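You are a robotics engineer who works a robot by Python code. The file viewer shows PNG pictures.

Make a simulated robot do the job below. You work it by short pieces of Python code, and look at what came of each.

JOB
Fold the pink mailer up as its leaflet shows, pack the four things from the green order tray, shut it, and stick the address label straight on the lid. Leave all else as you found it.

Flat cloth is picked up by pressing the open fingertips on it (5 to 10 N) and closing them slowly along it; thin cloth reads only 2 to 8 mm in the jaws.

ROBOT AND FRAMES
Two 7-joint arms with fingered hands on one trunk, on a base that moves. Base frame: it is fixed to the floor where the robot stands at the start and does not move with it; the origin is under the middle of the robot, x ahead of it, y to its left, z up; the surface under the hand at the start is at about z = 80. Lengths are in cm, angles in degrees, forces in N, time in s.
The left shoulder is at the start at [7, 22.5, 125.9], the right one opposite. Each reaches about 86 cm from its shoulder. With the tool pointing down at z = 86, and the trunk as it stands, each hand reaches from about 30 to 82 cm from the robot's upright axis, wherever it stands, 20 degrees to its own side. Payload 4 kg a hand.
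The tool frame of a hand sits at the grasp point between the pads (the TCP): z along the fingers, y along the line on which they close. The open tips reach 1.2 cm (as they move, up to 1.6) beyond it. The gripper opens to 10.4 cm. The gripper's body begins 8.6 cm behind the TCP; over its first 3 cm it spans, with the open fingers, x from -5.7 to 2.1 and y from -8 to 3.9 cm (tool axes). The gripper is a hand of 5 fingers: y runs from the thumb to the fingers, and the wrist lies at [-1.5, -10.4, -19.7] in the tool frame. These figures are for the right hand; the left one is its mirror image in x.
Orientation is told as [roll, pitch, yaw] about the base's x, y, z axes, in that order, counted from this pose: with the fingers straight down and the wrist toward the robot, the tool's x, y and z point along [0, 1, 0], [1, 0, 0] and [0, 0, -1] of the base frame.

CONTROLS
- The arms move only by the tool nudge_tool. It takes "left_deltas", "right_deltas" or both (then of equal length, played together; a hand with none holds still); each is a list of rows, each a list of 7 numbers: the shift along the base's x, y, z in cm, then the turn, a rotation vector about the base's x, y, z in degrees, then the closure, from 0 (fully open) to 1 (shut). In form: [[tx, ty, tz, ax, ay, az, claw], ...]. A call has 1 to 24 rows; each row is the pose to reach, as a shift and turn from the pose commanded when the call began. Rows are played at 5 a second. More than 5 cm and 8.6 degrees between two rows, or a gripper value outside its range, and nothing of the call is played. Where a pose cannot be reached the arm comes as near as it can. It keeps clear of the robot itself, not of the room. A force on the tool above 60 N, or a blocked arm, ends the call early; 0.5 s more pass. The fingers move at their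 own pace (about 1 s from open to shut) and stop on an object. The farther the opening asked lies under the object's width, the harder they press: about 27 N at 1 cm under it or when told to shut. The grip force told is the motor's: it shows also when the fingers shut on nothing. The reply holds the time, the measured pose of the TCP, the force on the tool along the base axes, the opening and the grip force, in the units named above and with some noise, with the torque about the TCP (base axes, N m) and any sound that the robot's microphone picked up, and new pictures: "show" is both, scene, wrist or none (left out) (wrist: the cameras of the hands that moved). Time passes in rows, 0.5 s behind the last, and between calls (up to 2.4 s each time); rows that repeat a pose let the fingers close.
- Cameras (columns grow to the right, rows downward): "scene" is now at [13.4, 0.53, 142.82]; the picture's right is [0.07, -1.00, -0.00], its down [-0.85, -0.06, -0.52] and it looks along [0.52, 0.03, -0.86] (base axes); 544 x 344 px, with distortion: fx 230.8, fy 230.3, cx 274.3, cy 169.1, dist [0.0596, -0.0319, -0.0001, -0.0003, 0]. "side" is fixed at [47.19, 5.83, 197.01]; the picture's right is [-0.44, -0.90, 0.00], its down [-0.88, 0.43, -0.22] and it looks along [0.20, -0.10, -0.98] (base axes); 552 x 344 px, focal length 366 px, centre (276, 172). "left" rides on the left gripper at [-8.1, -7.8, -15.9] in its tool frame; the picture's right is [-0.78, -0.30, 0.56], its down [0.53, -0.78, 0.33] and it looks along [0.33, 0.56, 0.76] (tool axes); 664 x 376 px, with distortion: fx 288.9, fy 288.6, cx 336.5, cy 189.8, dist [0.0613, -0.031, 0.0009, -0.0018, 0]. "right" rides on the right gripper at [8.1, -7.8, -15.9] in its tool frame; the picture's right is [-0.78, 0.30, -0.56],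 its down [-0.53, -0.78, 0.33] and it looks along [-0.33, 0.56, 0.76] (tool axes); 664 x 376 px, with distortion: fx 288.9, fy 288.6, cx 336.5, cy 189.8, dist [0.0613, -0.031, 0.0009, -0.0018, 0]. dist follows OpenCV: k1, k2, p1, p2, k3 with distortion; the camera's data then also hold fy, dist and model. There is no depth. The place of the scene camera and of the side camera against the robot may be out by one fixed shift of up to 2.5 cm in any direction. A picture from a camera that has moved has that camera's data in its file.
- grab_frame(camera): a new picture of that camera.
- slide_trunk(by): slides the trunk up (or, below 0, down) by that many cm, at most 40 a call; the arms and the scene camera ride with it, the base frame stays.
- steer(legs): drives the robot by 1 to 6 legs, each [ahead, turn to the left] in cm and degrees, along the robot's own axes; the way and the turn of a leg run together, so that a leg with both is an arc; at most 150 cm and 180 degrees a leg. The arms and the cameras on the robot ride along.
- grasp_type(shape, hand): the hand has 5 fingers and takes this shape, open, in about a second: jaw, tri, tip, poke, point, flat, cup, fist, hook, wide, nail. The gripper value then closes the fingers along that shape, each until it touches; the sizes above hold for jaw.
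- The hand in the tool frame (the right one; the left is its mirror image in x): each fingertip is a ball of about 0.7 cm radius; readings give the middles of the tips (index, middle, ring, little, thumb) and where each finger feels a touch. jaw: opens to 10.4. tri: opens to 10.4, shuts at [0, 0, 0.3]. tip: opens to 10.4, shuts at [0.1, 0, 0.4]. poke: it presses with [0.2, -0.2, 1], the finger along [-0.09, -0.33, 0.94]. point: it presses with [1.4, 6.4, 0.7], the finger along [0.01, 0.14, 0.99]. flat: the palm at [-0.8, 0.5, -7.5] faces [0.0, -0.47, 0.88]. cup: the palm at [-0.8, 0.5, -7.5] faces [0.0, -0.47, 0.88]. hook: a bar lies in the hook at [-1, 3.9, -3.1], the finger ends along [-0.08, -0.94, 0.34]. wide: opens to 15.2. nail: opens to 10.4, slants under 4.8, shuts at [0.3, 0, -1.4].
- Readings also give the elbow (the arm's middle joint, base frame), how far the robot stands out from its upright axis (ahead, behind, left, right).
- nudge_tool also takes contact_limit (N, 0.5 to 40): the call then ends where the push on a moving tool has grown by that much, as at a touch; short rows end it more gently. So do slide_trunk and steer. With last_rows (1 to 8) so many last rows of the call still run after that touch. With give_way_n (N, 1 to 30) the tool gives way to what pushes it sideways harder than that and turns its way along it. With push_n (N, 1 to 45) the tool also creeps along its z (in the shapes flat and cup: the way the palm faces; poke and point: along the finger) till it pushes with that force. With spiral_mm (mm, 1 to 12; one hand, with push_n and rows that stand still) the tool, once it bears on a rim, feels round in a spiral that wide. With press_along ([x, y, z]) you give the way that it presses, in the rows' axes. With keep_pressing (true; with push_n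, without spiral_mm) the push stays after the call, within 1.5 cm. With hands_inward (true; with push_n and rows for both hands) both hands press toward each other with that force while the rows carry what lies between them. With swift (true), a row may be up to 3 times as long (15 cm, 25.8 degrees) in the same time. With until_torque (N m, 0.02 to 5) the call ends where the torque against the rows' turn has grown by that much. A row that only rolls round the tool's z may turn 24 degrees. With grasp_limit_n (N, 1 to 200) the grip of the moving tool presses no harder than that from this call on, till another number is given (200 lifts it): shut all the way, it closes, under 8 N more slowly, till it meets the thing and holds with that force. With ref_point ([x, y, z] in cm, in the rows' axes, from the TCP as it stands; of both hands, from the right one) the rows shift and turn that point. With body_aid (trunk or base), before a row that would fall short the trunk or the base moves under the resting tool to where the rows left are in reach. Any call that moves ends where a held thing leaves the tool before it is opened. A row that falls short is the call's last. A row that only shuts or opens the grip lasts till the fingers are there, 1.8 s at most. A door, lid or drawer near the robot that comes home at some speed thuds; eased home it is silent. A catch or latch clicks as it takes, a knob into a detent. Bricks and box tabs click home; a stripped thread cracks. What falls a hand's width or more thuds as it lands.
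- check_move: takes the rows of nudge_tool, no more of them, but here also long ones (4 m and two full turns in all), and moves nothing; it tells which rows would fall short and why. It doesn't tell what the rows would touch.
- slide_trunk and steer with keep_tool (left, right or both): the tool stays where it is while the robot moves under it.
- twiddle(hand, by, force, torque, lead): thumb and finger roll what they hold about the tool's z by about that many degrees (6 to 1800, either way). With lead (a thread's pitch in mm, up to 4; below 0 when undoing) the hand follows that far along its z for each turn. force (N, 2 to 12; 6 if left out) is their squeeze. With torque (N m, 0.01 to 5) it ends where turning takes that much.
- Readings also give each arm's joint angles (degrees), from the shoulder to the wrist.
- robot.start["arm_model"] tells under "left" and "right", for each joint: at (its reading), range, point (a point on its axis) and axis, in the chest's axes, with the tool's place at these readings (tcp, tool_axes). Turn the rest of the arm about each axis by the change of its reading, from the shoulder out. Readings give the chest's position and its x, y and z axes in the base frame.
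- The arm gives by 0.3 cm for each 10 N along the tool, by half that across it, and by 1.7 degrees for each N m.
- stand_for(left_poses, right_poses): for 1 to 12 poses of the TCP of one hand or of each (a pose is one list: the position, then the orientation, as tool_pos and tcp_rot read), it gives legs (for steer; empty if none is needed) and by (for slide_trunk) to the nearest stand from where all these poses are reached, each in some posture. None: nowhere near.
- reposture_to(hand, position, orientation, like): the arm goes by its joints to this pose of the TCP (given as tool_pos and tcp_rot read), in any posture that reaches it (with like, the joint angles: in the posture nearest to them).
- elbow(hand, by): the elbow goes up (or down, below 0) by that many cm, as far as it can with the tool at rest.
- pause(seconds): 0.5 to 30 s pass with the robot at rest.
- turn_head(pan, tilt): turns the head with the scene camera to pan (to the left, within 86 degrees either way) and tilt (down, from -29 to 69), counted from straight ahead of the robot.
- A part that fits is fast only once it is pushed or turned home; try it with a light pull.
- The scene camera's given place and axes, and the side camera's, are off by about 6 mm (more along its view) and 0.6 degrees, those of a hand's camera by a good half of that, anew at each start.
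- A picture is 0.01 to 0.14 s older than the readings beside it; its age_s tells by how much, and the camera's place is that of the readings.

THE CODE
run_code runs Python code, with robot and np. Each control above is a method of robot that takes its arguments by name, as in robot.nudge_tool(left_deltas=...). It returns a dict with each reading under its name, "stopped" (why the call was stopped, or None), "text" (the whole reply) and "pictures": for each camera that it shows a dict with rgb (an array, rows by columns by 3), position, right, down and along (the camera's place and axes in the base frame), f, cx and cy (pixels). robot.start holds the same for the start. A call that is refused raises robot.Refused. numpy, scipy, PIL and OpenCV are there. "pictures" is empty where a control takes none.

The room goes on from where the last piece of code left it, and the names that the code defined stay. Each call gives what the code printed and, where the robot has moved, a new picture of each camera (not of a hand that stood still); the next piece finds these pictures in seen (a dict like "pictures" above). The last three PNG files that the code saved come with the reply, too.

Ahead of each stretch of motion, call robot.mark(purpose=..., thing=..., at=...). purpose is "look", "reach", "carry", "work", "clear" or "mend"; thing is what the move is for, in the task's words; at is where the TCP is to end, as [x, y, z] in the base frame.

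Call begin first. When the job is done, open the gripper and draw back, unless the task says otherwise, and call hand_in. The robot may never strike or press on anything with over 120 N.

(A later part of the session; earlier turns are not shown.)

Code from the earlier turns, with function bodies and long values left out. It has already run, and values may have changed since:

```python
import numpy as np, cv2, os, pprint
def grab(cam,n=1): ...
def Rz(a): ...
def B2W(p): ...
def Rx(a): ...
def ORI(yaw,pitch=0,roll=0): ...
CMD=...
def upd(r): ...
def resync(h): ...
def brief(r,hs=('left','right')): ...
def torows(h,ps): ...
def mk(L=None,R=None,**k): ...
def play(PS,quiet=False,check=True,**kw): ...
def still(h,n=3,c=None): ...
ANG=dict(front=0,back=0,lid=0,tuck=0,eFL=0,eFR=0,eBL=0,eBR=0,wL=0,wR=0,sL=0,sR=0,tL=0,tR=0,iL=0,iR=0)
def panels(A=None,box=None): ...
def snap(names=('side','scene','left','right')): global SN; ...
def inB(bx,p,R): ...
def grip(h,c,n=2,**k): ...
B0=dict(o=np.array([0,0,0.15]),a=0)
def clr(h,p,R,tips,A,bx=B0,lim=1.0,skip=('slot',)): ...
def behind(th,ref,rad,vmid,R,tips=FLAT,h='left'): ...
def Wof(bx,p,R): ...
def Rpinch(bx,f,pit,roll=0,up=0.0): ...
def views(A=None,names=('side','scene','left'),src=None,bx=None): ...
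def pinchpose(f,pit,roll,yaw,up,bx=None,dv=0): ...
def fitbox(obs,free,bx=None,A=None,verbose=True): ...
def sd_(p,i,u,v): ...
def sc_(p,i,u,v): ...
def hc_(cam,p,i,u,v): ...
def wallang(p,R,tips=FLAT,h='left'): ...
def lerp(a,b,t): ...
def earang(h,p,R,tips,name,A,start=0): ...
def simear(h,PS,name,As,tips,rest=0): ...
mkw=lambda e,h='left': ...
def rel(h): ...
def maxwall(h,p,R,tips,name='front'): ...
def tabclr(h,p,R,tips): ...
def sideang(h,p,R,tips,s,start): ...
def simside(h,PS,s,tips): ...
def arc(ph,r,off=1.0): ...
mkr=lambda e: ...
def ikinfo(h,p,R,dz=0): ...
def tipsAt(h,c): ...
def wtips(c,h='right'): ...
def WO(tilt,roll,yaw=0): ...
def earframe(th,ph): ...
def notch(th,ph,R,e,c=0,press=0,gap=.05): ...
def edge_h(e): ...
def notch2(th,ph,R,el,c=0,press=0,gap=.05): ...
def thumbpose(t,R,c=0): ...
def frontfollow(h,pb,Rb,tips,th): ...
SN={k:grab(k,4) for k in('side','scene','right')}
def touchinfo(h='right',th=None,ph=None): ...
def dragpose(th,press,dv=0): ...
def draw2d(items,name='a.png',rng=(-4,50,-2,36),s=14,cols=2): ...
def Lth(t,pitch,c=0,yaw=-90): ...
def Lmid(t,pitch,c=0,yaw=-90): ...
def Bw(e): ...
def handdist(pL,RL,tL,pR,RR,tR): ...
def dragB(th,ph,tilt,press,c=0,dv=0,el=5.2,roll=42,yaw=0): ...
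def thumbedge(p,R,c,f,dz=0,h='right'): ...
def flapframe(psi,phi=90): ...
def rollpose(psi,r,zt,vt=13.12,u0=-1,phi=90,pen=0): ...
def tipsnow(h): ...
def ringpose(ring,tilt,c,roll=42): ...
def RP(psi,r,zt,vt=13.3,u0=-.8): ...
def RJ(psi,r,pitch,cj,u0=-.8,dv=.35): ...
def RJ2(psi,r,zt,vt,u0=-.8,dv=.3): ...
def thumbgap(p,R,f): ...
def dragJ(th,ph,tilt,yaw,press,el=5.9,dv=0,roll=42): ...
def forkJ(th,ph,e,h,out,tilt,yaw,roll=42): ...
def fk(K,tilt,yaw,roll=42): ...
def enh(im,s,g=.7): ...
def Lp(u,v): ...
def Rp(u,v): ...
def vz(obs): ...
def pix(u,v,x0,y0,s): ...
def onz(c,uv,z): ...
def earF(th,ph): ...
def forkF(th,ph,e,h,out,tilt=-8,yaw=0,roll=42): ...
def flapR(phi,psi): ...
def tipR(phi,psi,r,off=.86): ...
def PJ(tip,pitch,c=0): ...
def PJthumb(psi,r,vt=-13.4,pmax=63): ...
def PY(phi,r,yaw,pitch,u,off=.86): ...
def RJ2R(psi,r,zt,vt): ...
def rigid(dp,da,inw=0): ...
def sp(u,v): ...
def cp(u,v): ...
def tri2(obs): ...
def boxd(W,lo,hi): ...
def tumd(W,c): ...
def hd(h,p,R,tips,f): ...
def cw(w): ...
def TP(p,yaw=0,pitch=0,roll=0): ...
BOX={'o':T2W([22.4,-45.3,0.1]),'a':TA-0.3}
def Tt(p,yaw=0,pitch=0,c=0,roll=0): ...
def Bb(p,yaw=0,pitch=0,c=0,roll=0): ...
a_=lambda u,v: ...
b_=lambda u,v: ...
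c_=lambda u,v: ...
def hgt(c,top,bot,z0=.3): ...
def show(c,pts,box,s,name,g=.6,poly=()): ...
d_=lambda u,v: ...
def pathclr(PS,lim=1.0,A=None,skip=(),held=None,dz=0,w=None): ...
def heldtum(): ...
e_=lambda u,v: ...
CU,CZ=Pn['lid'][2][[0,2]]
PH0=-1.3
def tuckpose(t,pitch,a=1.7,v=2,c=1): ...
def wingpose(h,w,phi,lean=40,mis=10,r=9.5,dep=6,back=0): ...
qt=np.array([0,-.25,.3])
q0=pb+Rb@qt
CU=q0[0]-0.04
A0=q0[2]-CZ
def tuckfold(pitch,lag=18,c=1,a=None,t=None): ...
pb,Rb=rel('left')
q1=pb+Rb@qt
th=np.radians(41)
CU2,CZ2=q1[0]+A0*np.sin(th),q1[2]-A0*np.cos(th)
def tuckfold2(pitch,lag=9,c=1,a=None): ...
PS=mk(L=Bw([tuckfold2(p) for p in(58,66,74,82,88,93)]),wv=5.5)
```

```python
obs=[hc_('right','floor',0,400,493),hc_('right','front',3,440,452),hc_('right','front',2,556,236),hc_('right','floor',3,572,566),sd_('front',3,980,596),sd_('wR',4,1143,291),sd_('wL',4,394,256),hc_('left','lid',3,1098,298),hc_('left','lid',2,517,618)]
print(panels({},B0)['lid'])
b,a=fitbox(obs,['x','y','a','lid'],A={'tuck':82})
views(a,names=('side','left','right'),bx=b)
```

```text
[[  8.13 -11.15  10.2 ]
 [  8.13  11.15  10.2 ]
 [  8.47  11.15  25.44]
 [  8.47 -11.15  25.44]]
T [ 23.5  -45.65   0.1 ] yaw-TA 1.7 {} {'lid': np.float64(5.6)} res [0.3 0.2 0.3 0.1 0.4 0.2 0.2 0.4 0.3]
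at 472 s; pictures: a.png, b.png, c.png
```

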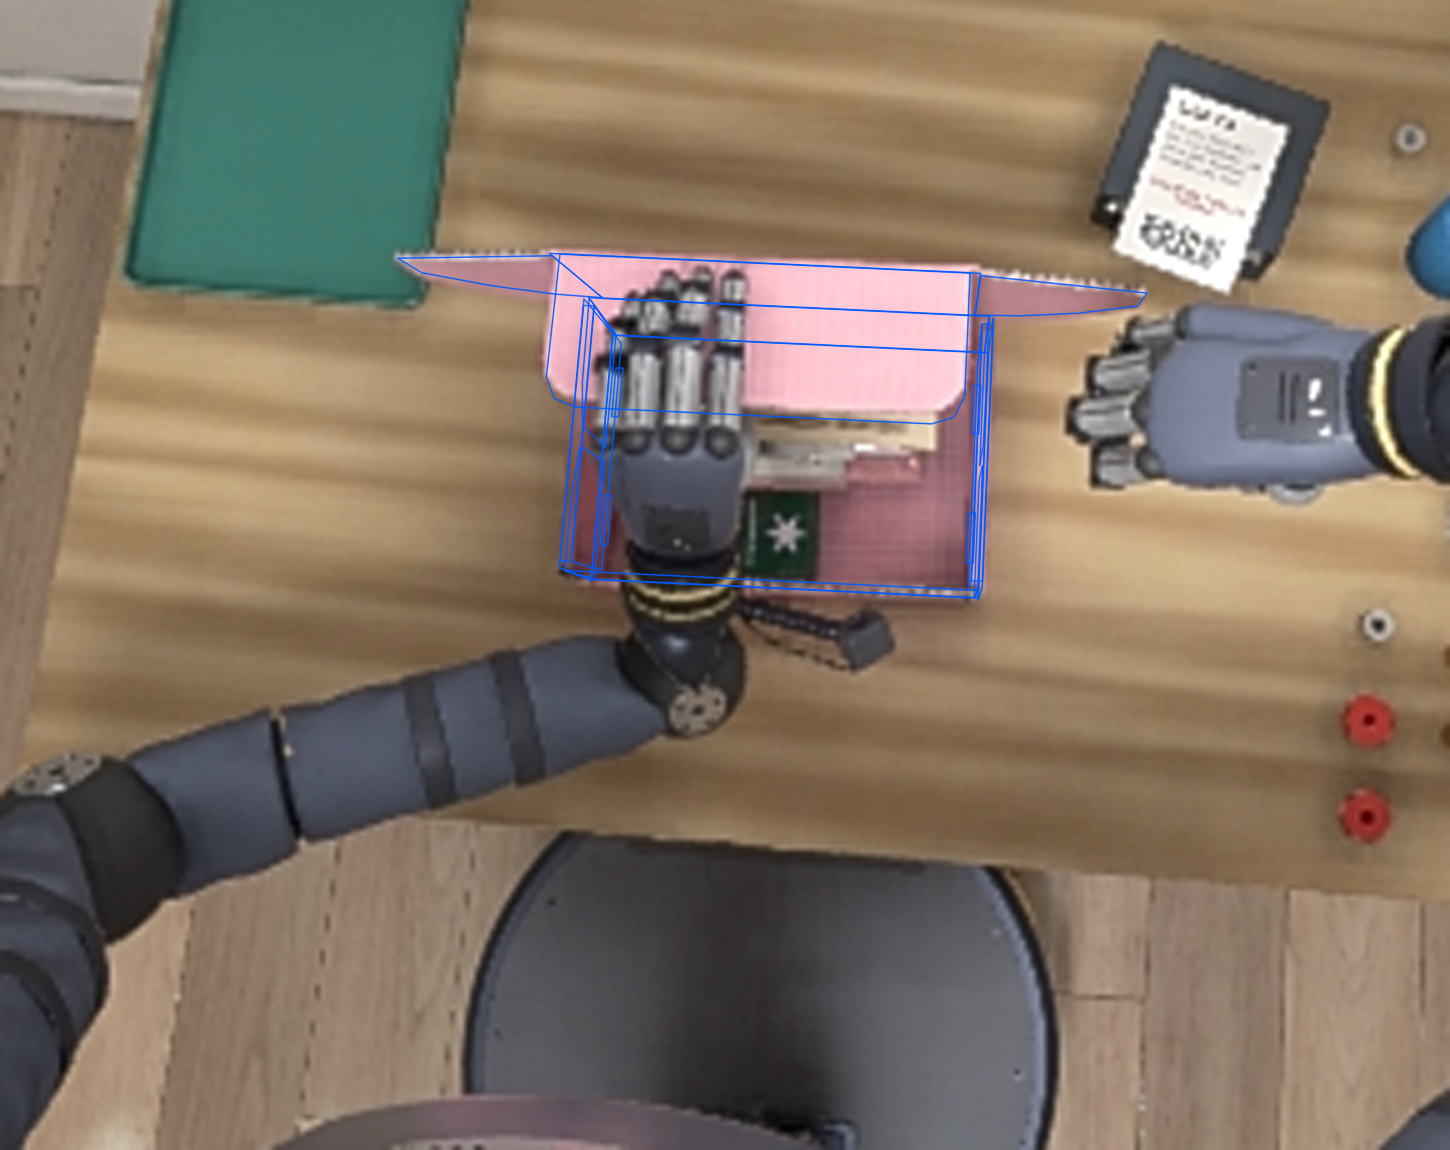

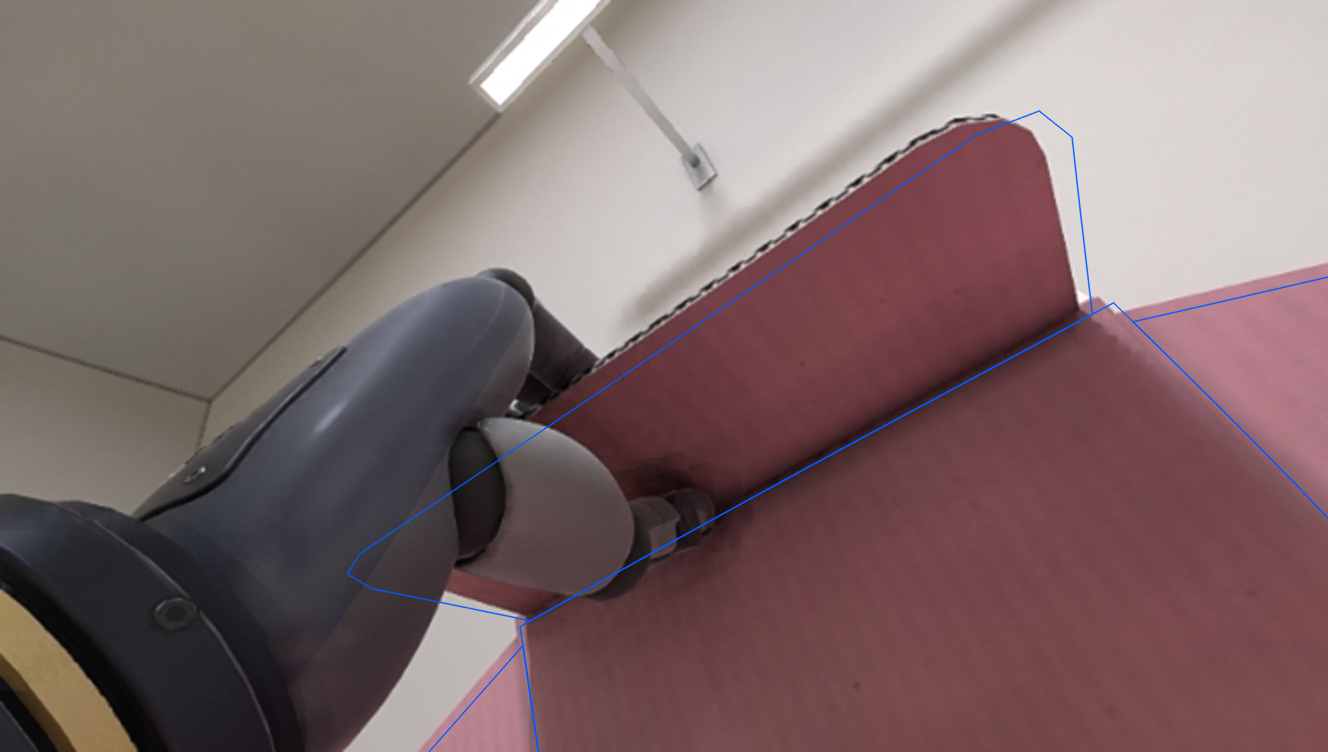

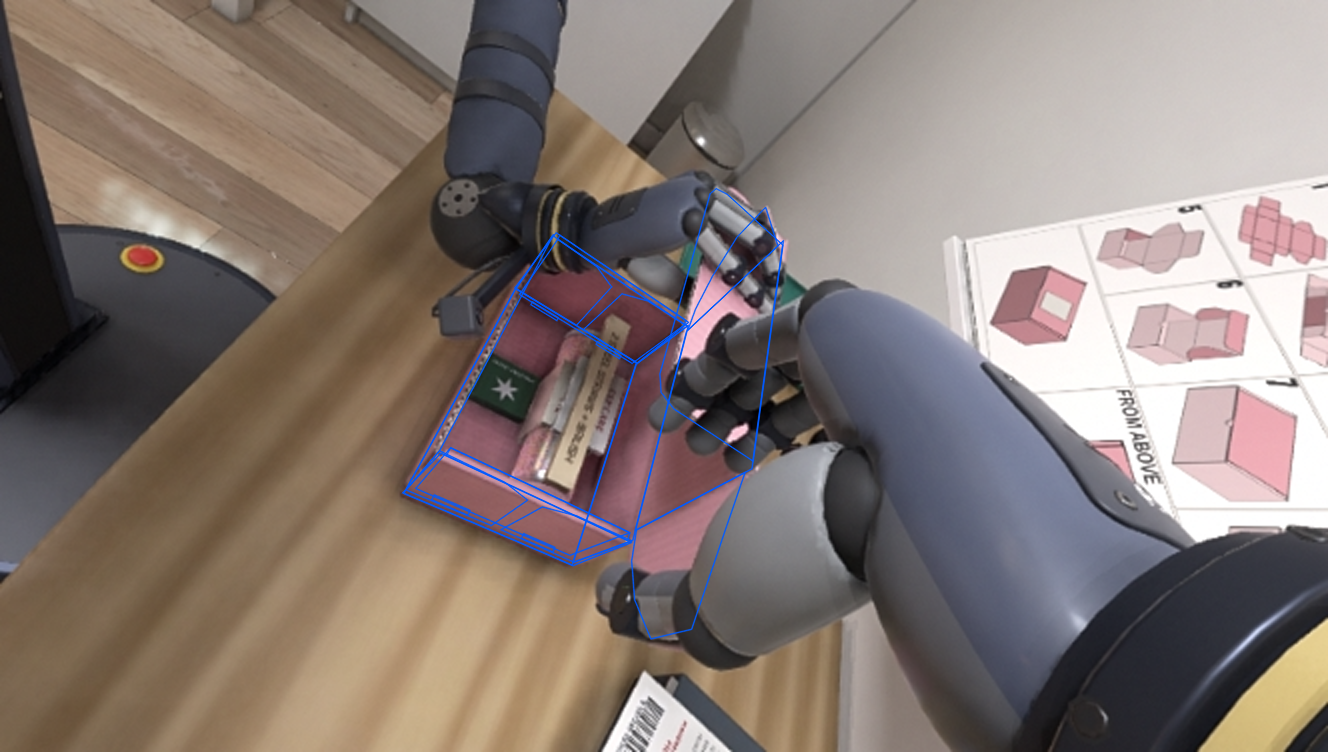

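```python
BOXold=BOX
back=[(*inB(BOXold,*tuckfold2(p)[:2]),1) for p in(84,74,64,55)]
out=[(*inB(BOXold,*tuckfold2(53,lag=7,a=a)[:2]),.55) for a in(5,10.3)]
BOX=b;ANG.update(lid=3,tuck=42)
LEAN,MIS=40,15
def WP(h,w,phi,c,back=0,**k): return (*inB(BOX,*wingpose(h,w,phi,k.pop('lean',LEAN),k.pop('mis',MIS),back=back,**k)),c)
def leanpose(h,p,yaw,lean,pitch=0,c=.55):
    s=1 if h=='left' else -1
    R=Rz(180+yaw)@Rx(-lean)@ORI(180,pitch);p=np.array(p,float)
    if s<0: M=np.diag([1,-1,1]);p=M@p;R=M@R@np.diag([-1,1,1])
    return (*inB(BOX,p,R),c)
TL=out+[leanpose('left',[-2.5,8,34],-30,0,40),leanpose('left',[-1.5,15,34],-70,10,20),leanpose('left',[2.5,21,31.5],-118,25,5),WP('left',0,3,.55,back=7.5),WP('left',0,3,.55,back=4.5)]
TR=[leanpose('right',[1.5,23,32.5],-122,22,2),WP('right',0,3,.55,back=7.5),WP('right',0,3,.55,back=4.5)]
sv=[x.copy() if hasattr(x,'copy') else x for x in CMD['left']]
CMD['left']=[back[-1][0],back[-1][1],.55]
PS=mk(L=TL,R=TR);pathclr(PS,2.5)
CMD['left']=sv
full={h:[e for e in (back[-1:]+TL if h=='left' else [tuple(CMD['right'])]*5+TR)]+[WP(h,w,ph,1) for w,ph in((0,3),(25,3),(50,3),(75,3),(97,3),(96,15),(95,28),(95,42))]+[WP(h,90,42,.55,back=7)] for h in('left','right')}
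print([len(v) for v in full.values()])
r=robot.check_move(left_deltas=torows('left',full['left']),right_deltas=torows('right',full['right']));print(r['text'])
```

```text
left 27 {'tuck': (1.7, 'thumb', 0), 'wL': (1.6, 'thumb', 26)}
right 27 {'wR': (1.6, 'thumb', 26)}
[17, 17]
left hand would fall short: row 4, 5 (row 4: joint 4 at its end (1 is at the shoulder); short by 1.8 cm and 8.0 degrees; another posture of the arm reaches the last pose; with body_aid the robot looks for a place from which the rows are in reach)
left fingertips at the last pose, as now bent (base frame): [[62.6, 19.0, 94.1], [62.9, 19.1, 95.7], [63.0, 19.3, 97.4], [62.2, 19.8, 99.2], [63.0, 20.3, 94.5]]
right fingertips at the last pose, as now bent (base frame): [[55.2, 4.2, 94.8], [55.3, 3.7, 96.4], [55.1, 3.5, 98.1], [54.3, 4.2, 99.8], [51.2, -0.6, 94.4]]
at 472 s; pictures: scene, side
```

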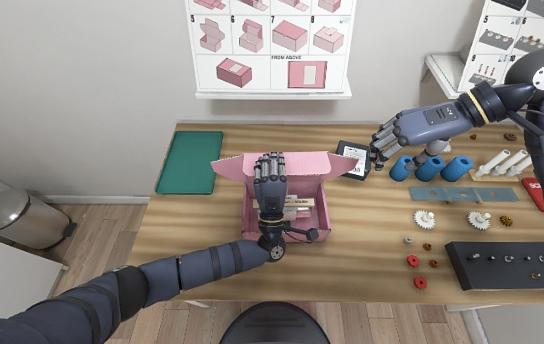

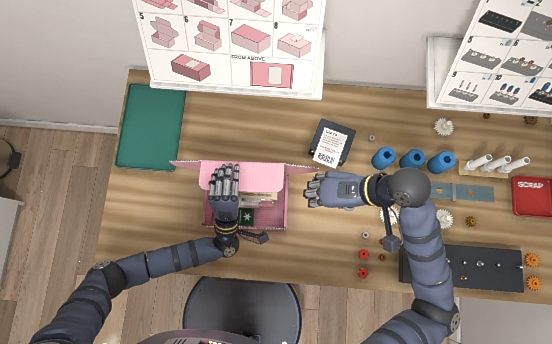

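```python
TL=out+[leanpose('left',[1.8,7.5,35.3],-28,0,34),leanpose('left',[4,15.5,34],-72,5,15),leanpose('left',[6,21,30.5],-120,22,4),WP('left',0,3,.55,back=7.5),WP('left',0,3,.55,back=4.5)]
TR=[leanpose('right',[3,22.5,32],-122,20,2),WP('right',0,3,.55,back=7.5),WP('right',0,3,.55,back=4.5)]
CMD['left']=[back[-1][0],back[-1][1],.55]
PS=mk(L=TL,R=TR);pathclr(PS,2.5)
CMD['left']=sv
full={h:[e for e in (back[-1:]+TL if h=='left' else [tuple(CMD['right'])]*5+TR)]+[WP(h,w,ph,1) for w,ph in((0,3),(25,3),(50,3),(75,3),(97,3),(96,15),(95,28),(95,42))]+[WP(h,90,42,.55,back=7)] for h in('left','right')}
r=robot.check_move(left_deltas=torows('left',full['left']),right_deltas=torows('right',full['right']));print(r['text'][:400])
```

```text
left 28 {'tuck': (1.6, 'index', 1), 'wL': (1.6, 'thumb', 27)}
right 28 {'wR': (1.6, 'thumb', 27)}
every row is in reach
left fingertips at the last pose, as now bent (base frame): [[62.6, 19.0, 94.1], [62.9, 19.1, 95.7], [63.0, 19.3, 97.4], [62.2, 19.8, 99.2], [63.0, 20.3, 94.5]]
right fingertips at the last pose, as now bent (base frame): [[55.2, 4.2, 94.8], [55.3, 3.7, 96.4], [55.1, 3.5, 98.1], [54.3, 4.2, 99.8], [51.2, -0.6, 94.4]]
at 472 s; pictures: scene, side
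```

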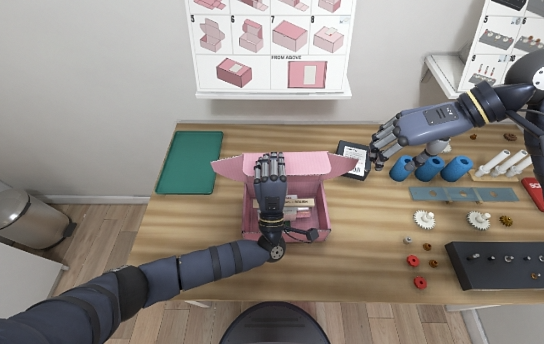

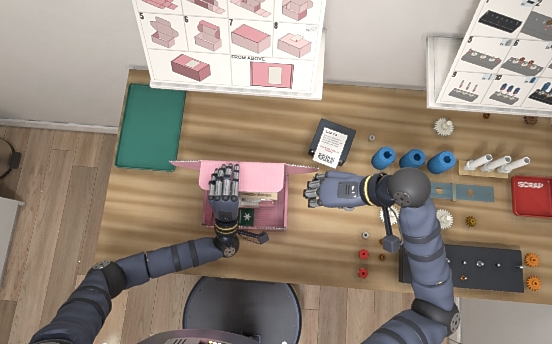

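```python
robot.mark(purpose='clear',thing='tuck flap of the mailer',at=np.round(out[-1][0],1).tolist())
r=play(mk(L=back,wv=7))
r=grip('left',.55,1,grasp_limit_n=200)
snap();views(names=('side','left','right'))
```

```text
7 rows: every row is in reach
 > left_touch: [[-0.67, -0.19, 0.38], [1.02, -0.2, 0.34], [2.65, -0.14, -0.16], [4.29, -0.2, -1.24], [0.01, -0.53, 0.32]]
 > left joints allow a turn about the tool's z of: [240.0, -50.0]
left pos [72.34, 5.07, 107.12] B [ 6.1  2.1 27. ] rot [-0.6, -55.3, -30.5] F [0.9, 0.5, 0.6] w 0.0 g 12.0 q [19, 16, -66, 112, -62, -70, 75]
 > left_mean force: [0.21, 0.17, 0.28]
 > right_mean force: [0.24, 0.08, 0.09]
 > left joints allow a turn about the tool's z of: [240.0, -50.0]
left pos [72.42, 5.15, 107.09] B [ 6.2  2.2 27. ] rot [-0.9, -55.5, -30.1] F [0.4, 0.2, -0.1] w 4.62 g 0.1 q [19, 16, -66, 112, -63, -70, 76]
at 476 s; pictures: scene, left, side, a.png, b.png, c.png
```

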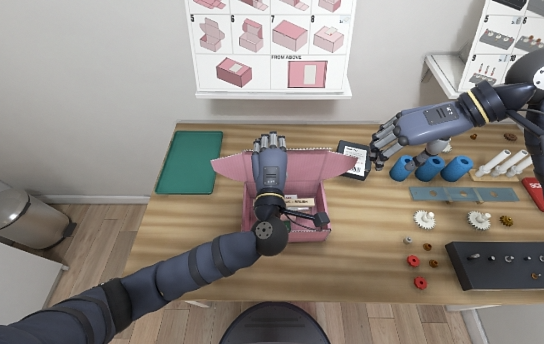

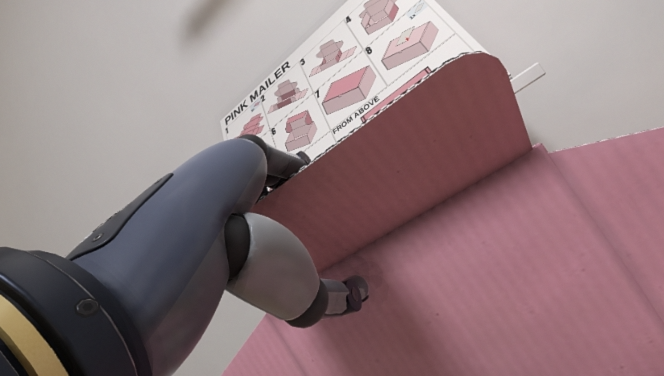

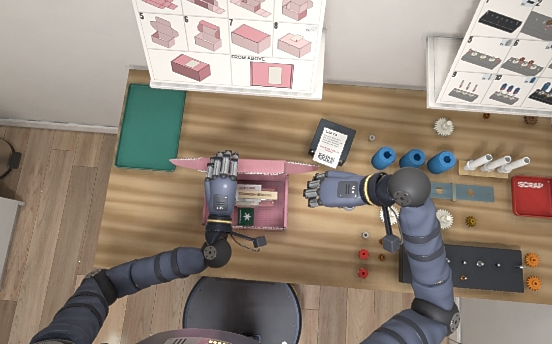

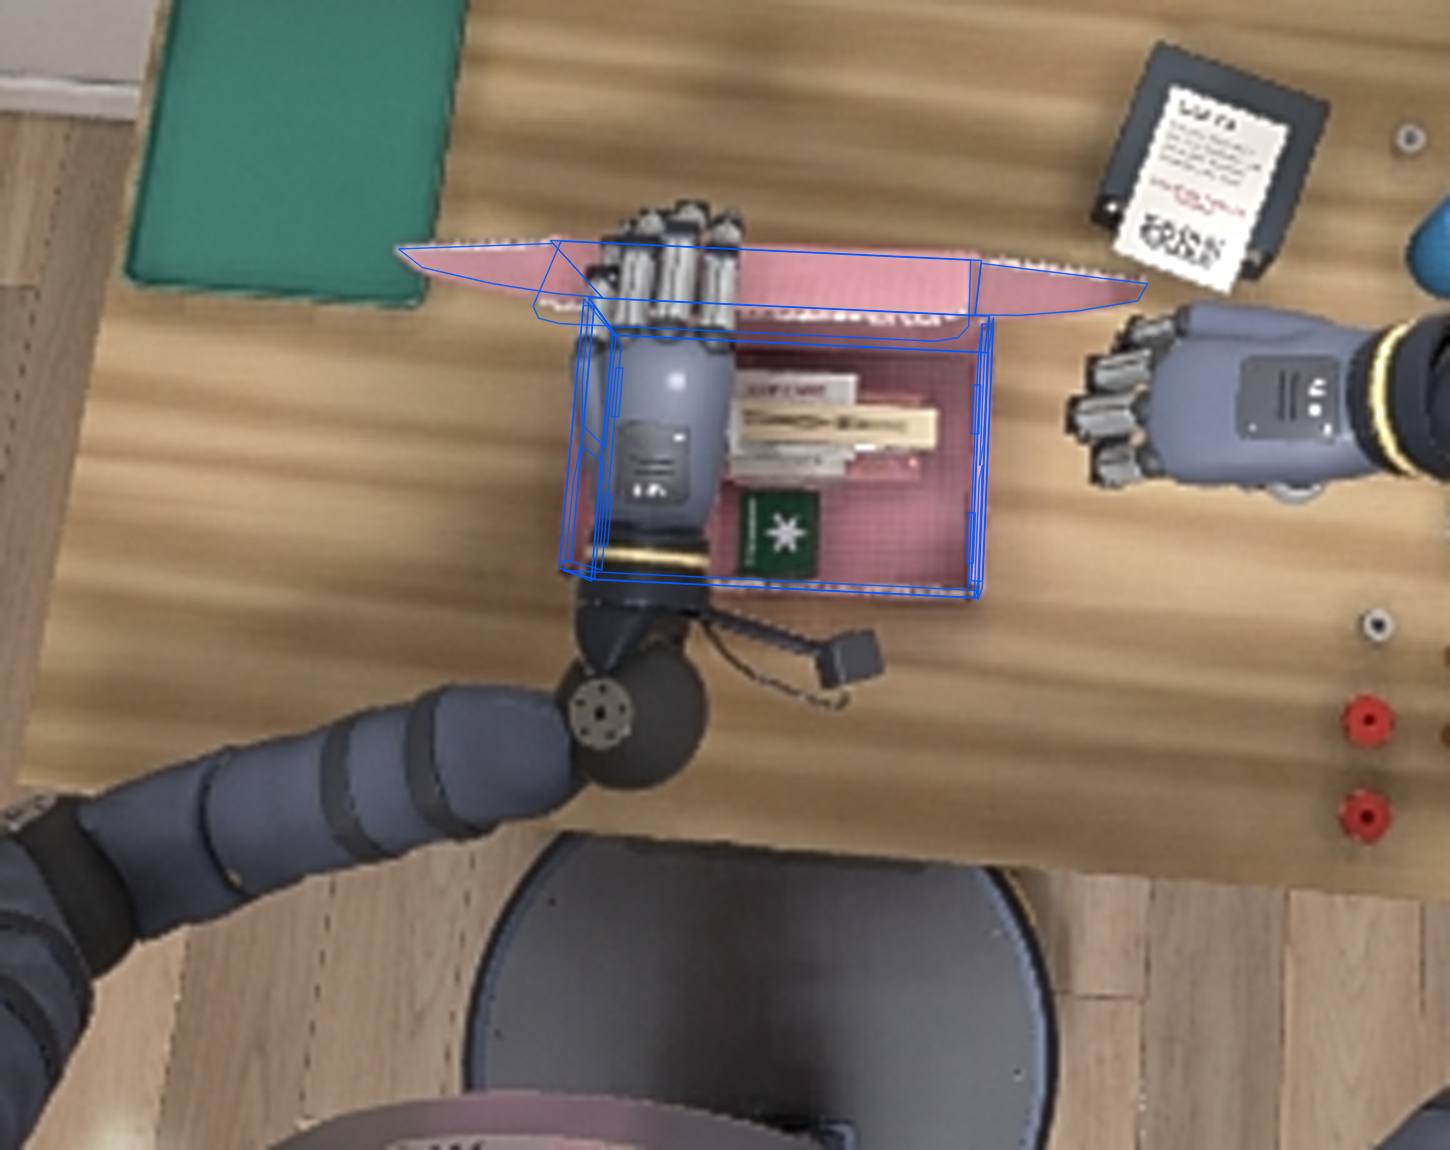

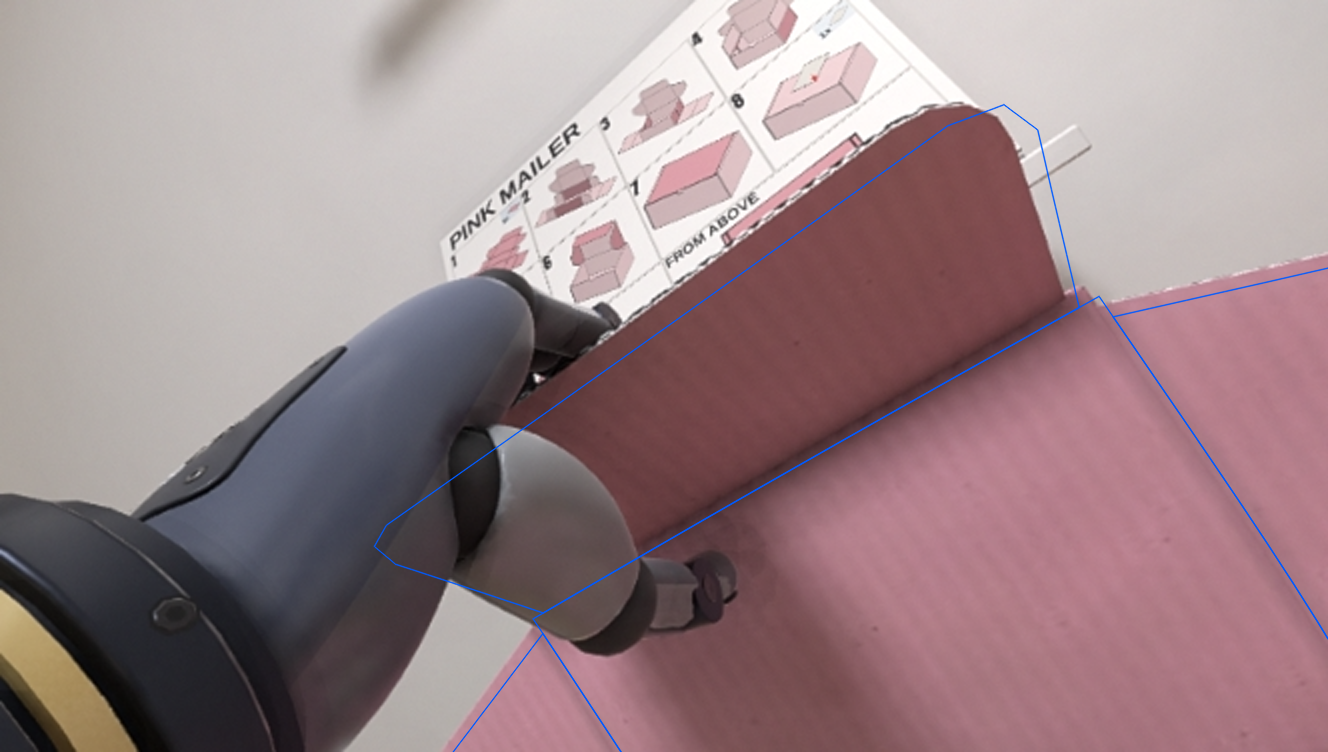

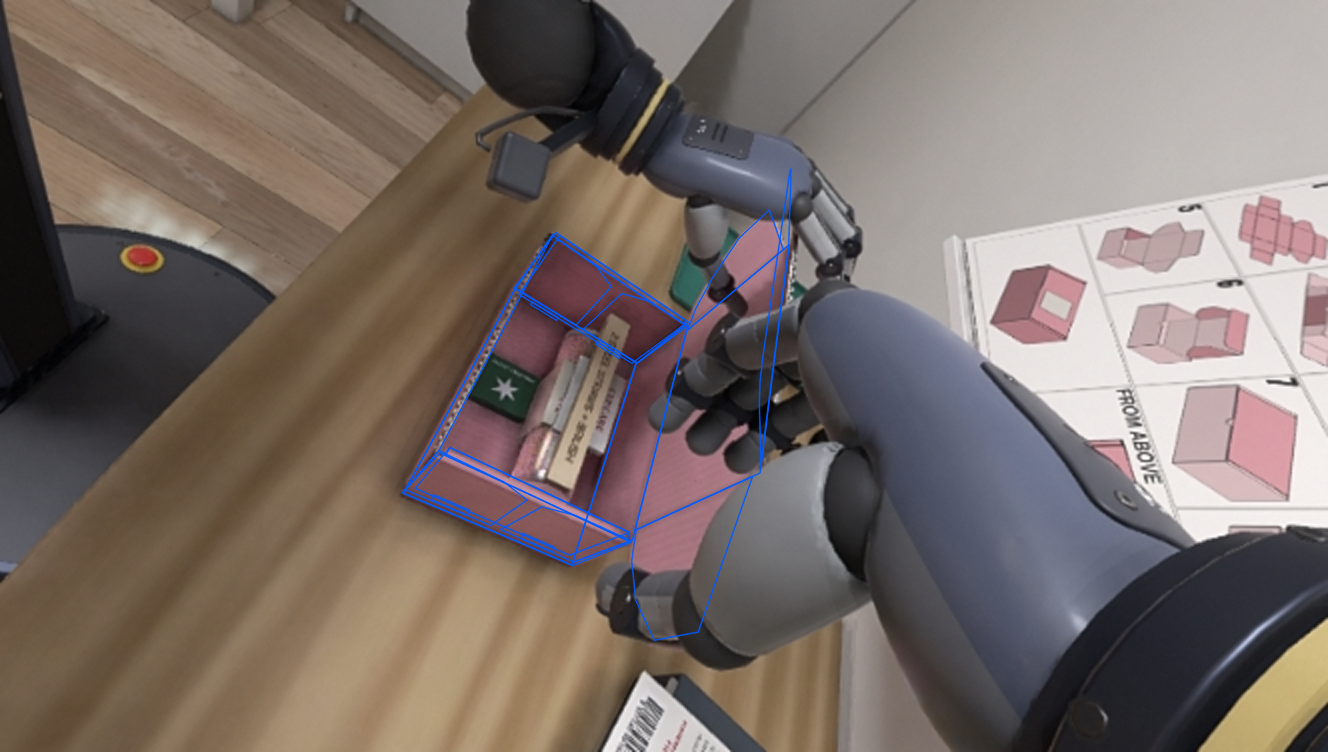

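```python
ANG.update(lid=2,tuck=36)
out=[(*inB(BOXold,*tuckfold2(52,lag=13,a=5)[:2]),.55),(*inB(BOXold,*tuckfold2(47,lag=9,a=10.3)[:2]),.55)]
TL=out+[leanpose('left',[1.8,7.5,35.6],-28,0,32),leanpose('left',[4,15.5,34],-72,5,15),leanpose('left',[6,21,30.5],-120,22,4),WP('left',0,2,.55,back=7.5),WP('left',0,2,.55,back=4.5)]
TR=[leanpose('right',[3,22.5,32],-122,20,2),WP('right',0,2,.55,back=7.5),WP('right',0,2,.55,back=4.5)]
PS=mk(L=TL,R=TR,wv=8.2);pathclr(PS,2.5)
robot.mark(purpose='reach',thing='lid wings of the mailer',at=np.round(WP('left',0,2,1)[0],1).tolist())
r=play(PS)
snap();views(names=('side','left','right'))
```

```text
left 26 {'tuck': (1.3, 'little', 0), 'wL': (1.6, 'thumb', 25)}
right 26 {'wR': (1.6, 'thumb', 25)}
26 rows: every row is in reach
 > left joints allow a turn about the tool's z of: [30.0, -130.0]
 > right joints allow a turn about the tool's z of: [140.0, -20.0]
left pos [81.97, 20.24, 103.16] B [ 7.3 20.  23.1] rot [40.1, 0.2, 166.2] F [0.5, 0.3, 1.0] w 4.62 g 0.0 q [51, 37, -47, 72, 109, -102, -148]
right pos [62.89, -14.73, 103.33] B [  7.3 -19.8  23.2] rot [-40.1, 0.6, 136.3] F [0.7, 0.1, -1.0] w 4.36 g 0.0 q [54, 38, -47, 62, 107, -110, -158]
at 482 s; pictures: scene, right, left, side, a.png, b.png, c.png
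```

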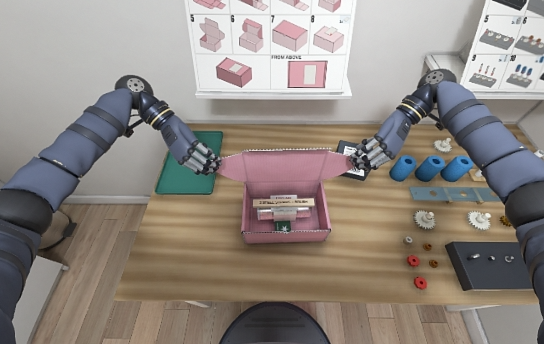

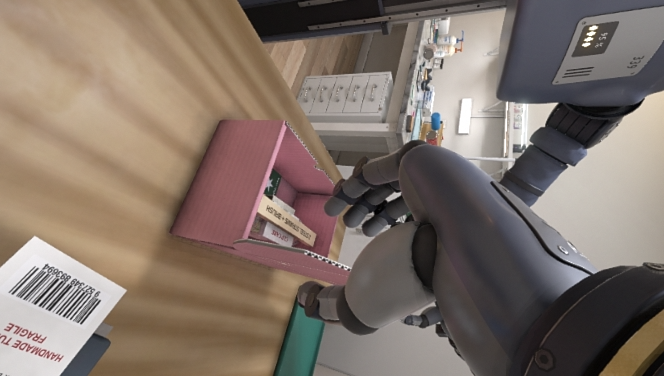

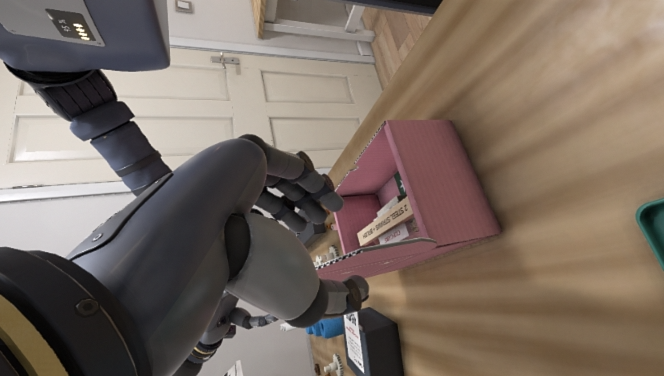

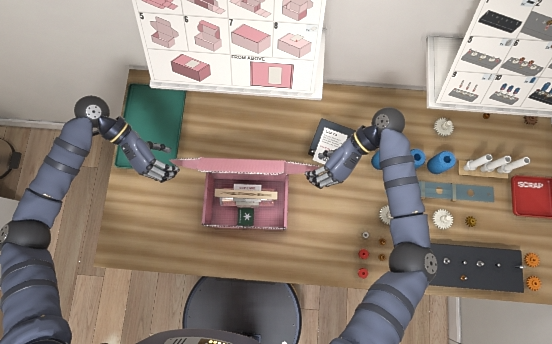

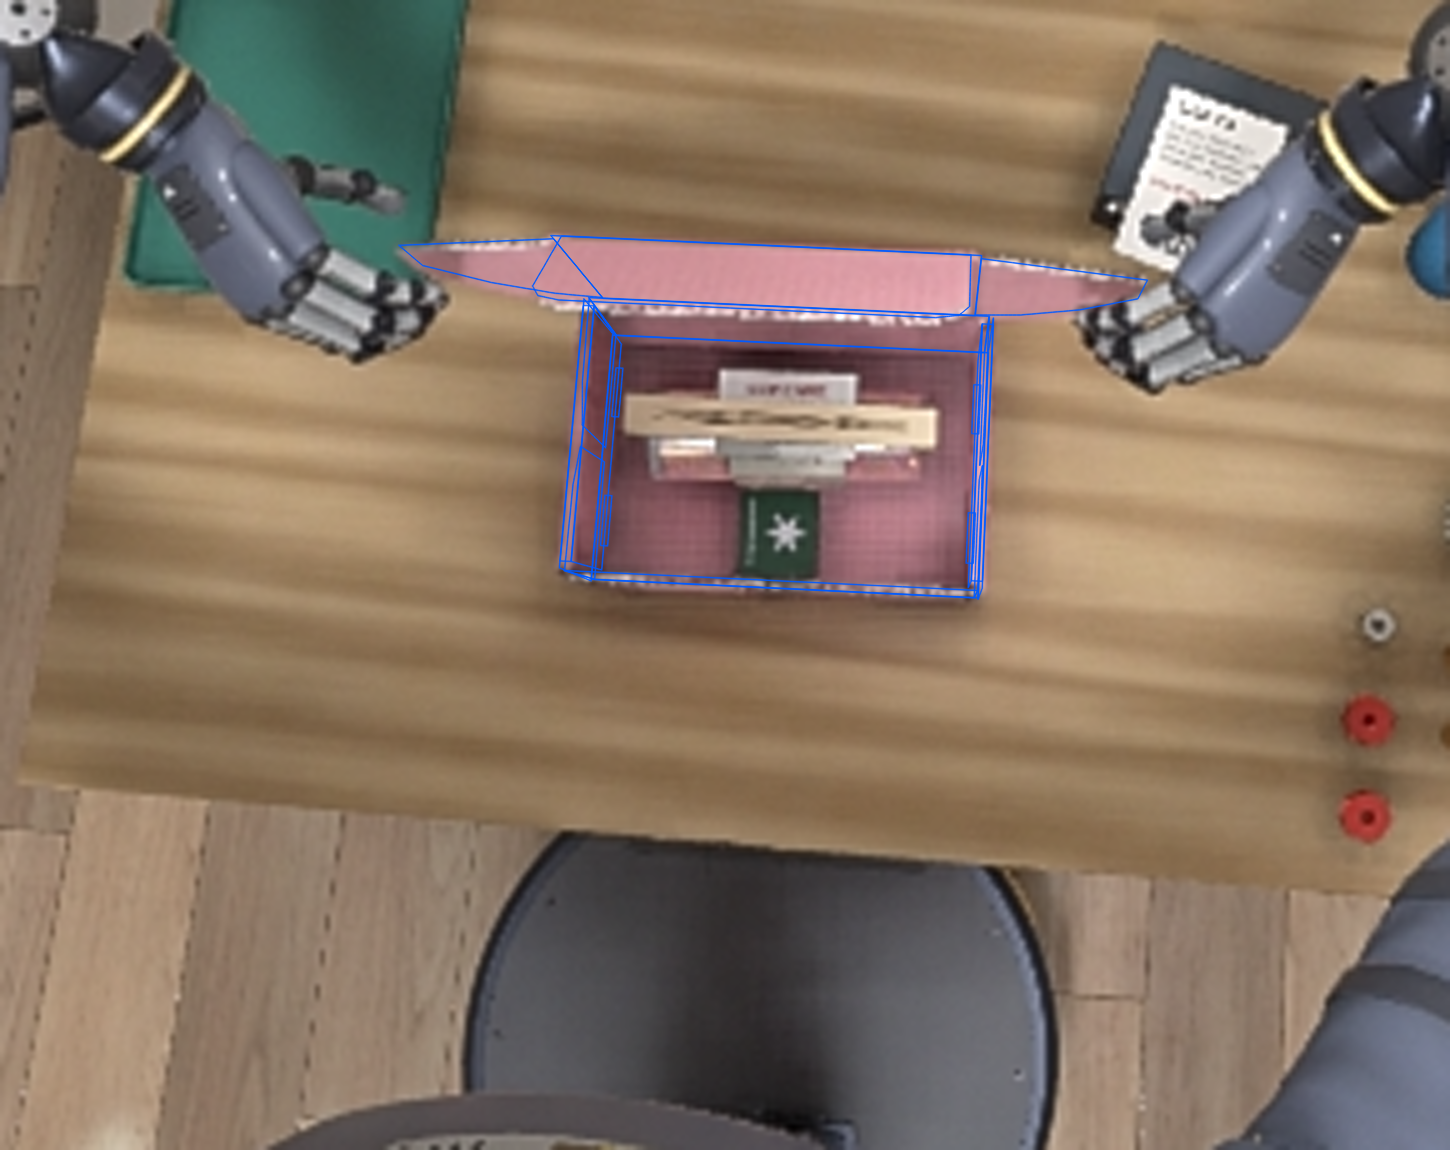

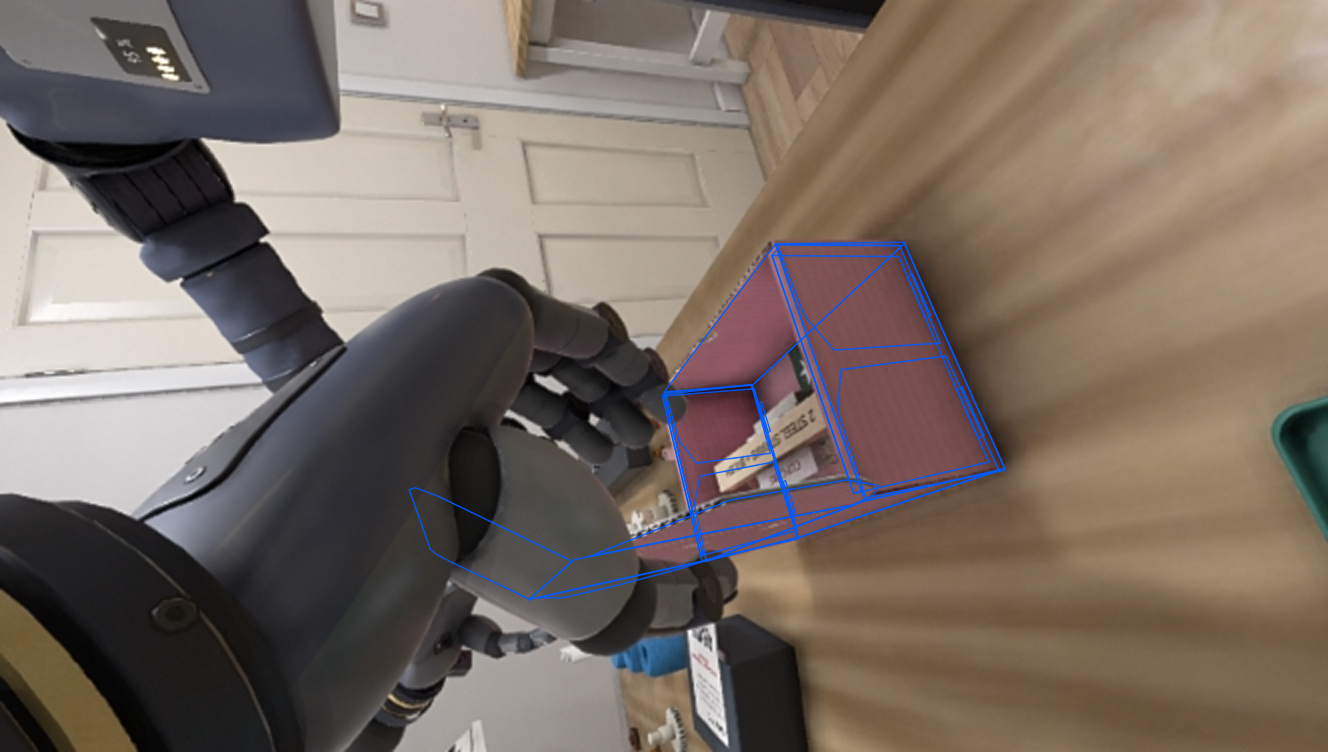

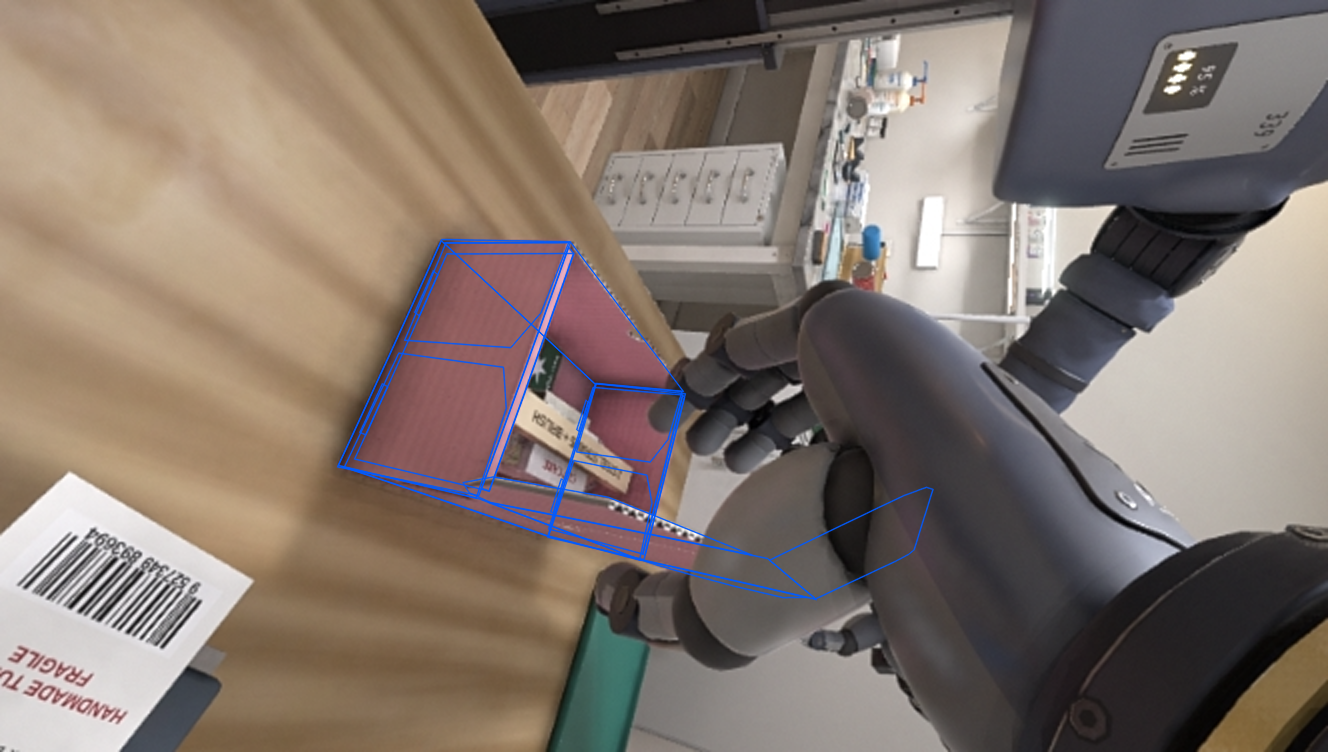

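```python
RLAB=grab('right',4);LLAB=grab('left',4)
r=play(mk(L=[WP('left',0,2,.62)],R=[WP('right',0,2,.62)],v=1.6))
r=upd(robot.nudge_tool(left_deltas=still('left',2,1),right_deltas=still('right',2,1),grasp_limit_n=16));CMD['left'][2]=CMD['right'][2]=1;brief(r)
for h in('left','right'): touchinfo(h)
snap();views(names=('side','left','right'))
```

```text
5 rows: every row is in reach
 > left joints allow a turn about the tool's z of: [30.0, -130.0]
 > right joints allow a turn about the tool's z of: [140.0, -20.0]
left pos [81.41, 17.52, 99.77] B [ 8.1 17.3 19.7] rot [40.0, 0.2, 166.2] F [-0.1, 0.0, -0.4] w 4.13 g 0.0 q [50, 32, -49, 67, 105, -99, -150]
right pos [64.95, -12.78, 99.94] B [  8.2 -17.1  19.8] rot [-40.0, 0.6, 136.4] F [0.1, 0.1, -0.4] w 4.03 g 0.0 q [53, 33, -48, 58, 104, -106, -160]
 > left_mean force: [-0.23, -0.06, 0.22]
 > left_touch: [[-0.44, -0.13, 0.45], [1.23, -0.02, 0.48], -, [4.37, 0.01, -1.13], [-0.11, -0.33, 0.08]]
 > right_mean force: [-0.12, 0.17, -0.07]
 > right_touch: [[0.45, -0.09, 0.39], [-1.29, 0.02, 0.46], -, [-4.35, -0.09, -1.06], [0.11, -0.41, 0.04]]
 > left joints allow a turn about the tool's z of: [30.0, -130.0]
 > right joints allow a turn about the tool's z of: [140.0, -20.0]
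left pos [81.4, 17.53, 99.79] B [ 8.1 17.3 19.7] rot [40.0, 0.2, 166.2] F [-0.2, 0.8, 0.1] w 0.28 g 15.7 q [50, 32, -49, 67, 105, -99, -150]
right pos [64.92, -12.79, 99.98] B [  8.2 -17.2  19.9] rot [-40.1, 0.7, 136.5] F [0.2, 1.0, 0.0] w 0.21 g 15.9 q [53, 33, -48, 58, 104, -106, -160]
index [-0.44, -0.13, 0.45] box [ 8.22 17.43 19.06] 
middle [1.23, -0.02, 0.48] box [ 8.44 16.14 20.11] 
little [4.37, 0.01, -1.13] box [ 8.75 14.81 23.36] 
thumb [-0.11, -0.33, 0.08] box [ 8.41 17.46 19.56] 
F box [-0.6  0.6  0.1]
index [0.45, -0.09, 0.39] box [  8.27 -17.28  19.29] 
middle [-1.29, 0.02, 0.46] box [  8.5  -15.91  20.36] 
little [-4.35, -0.09, -1.06] box [  8.92 -14.62  23.49] 
thumb [0.11, -0.41, 0.04] box [  8.58 -17.32  19.78] 
F box [-0.3  1.   0. ]
at 486 s; pictures: scene, right, left, side, a.png, b.png, c.png
```

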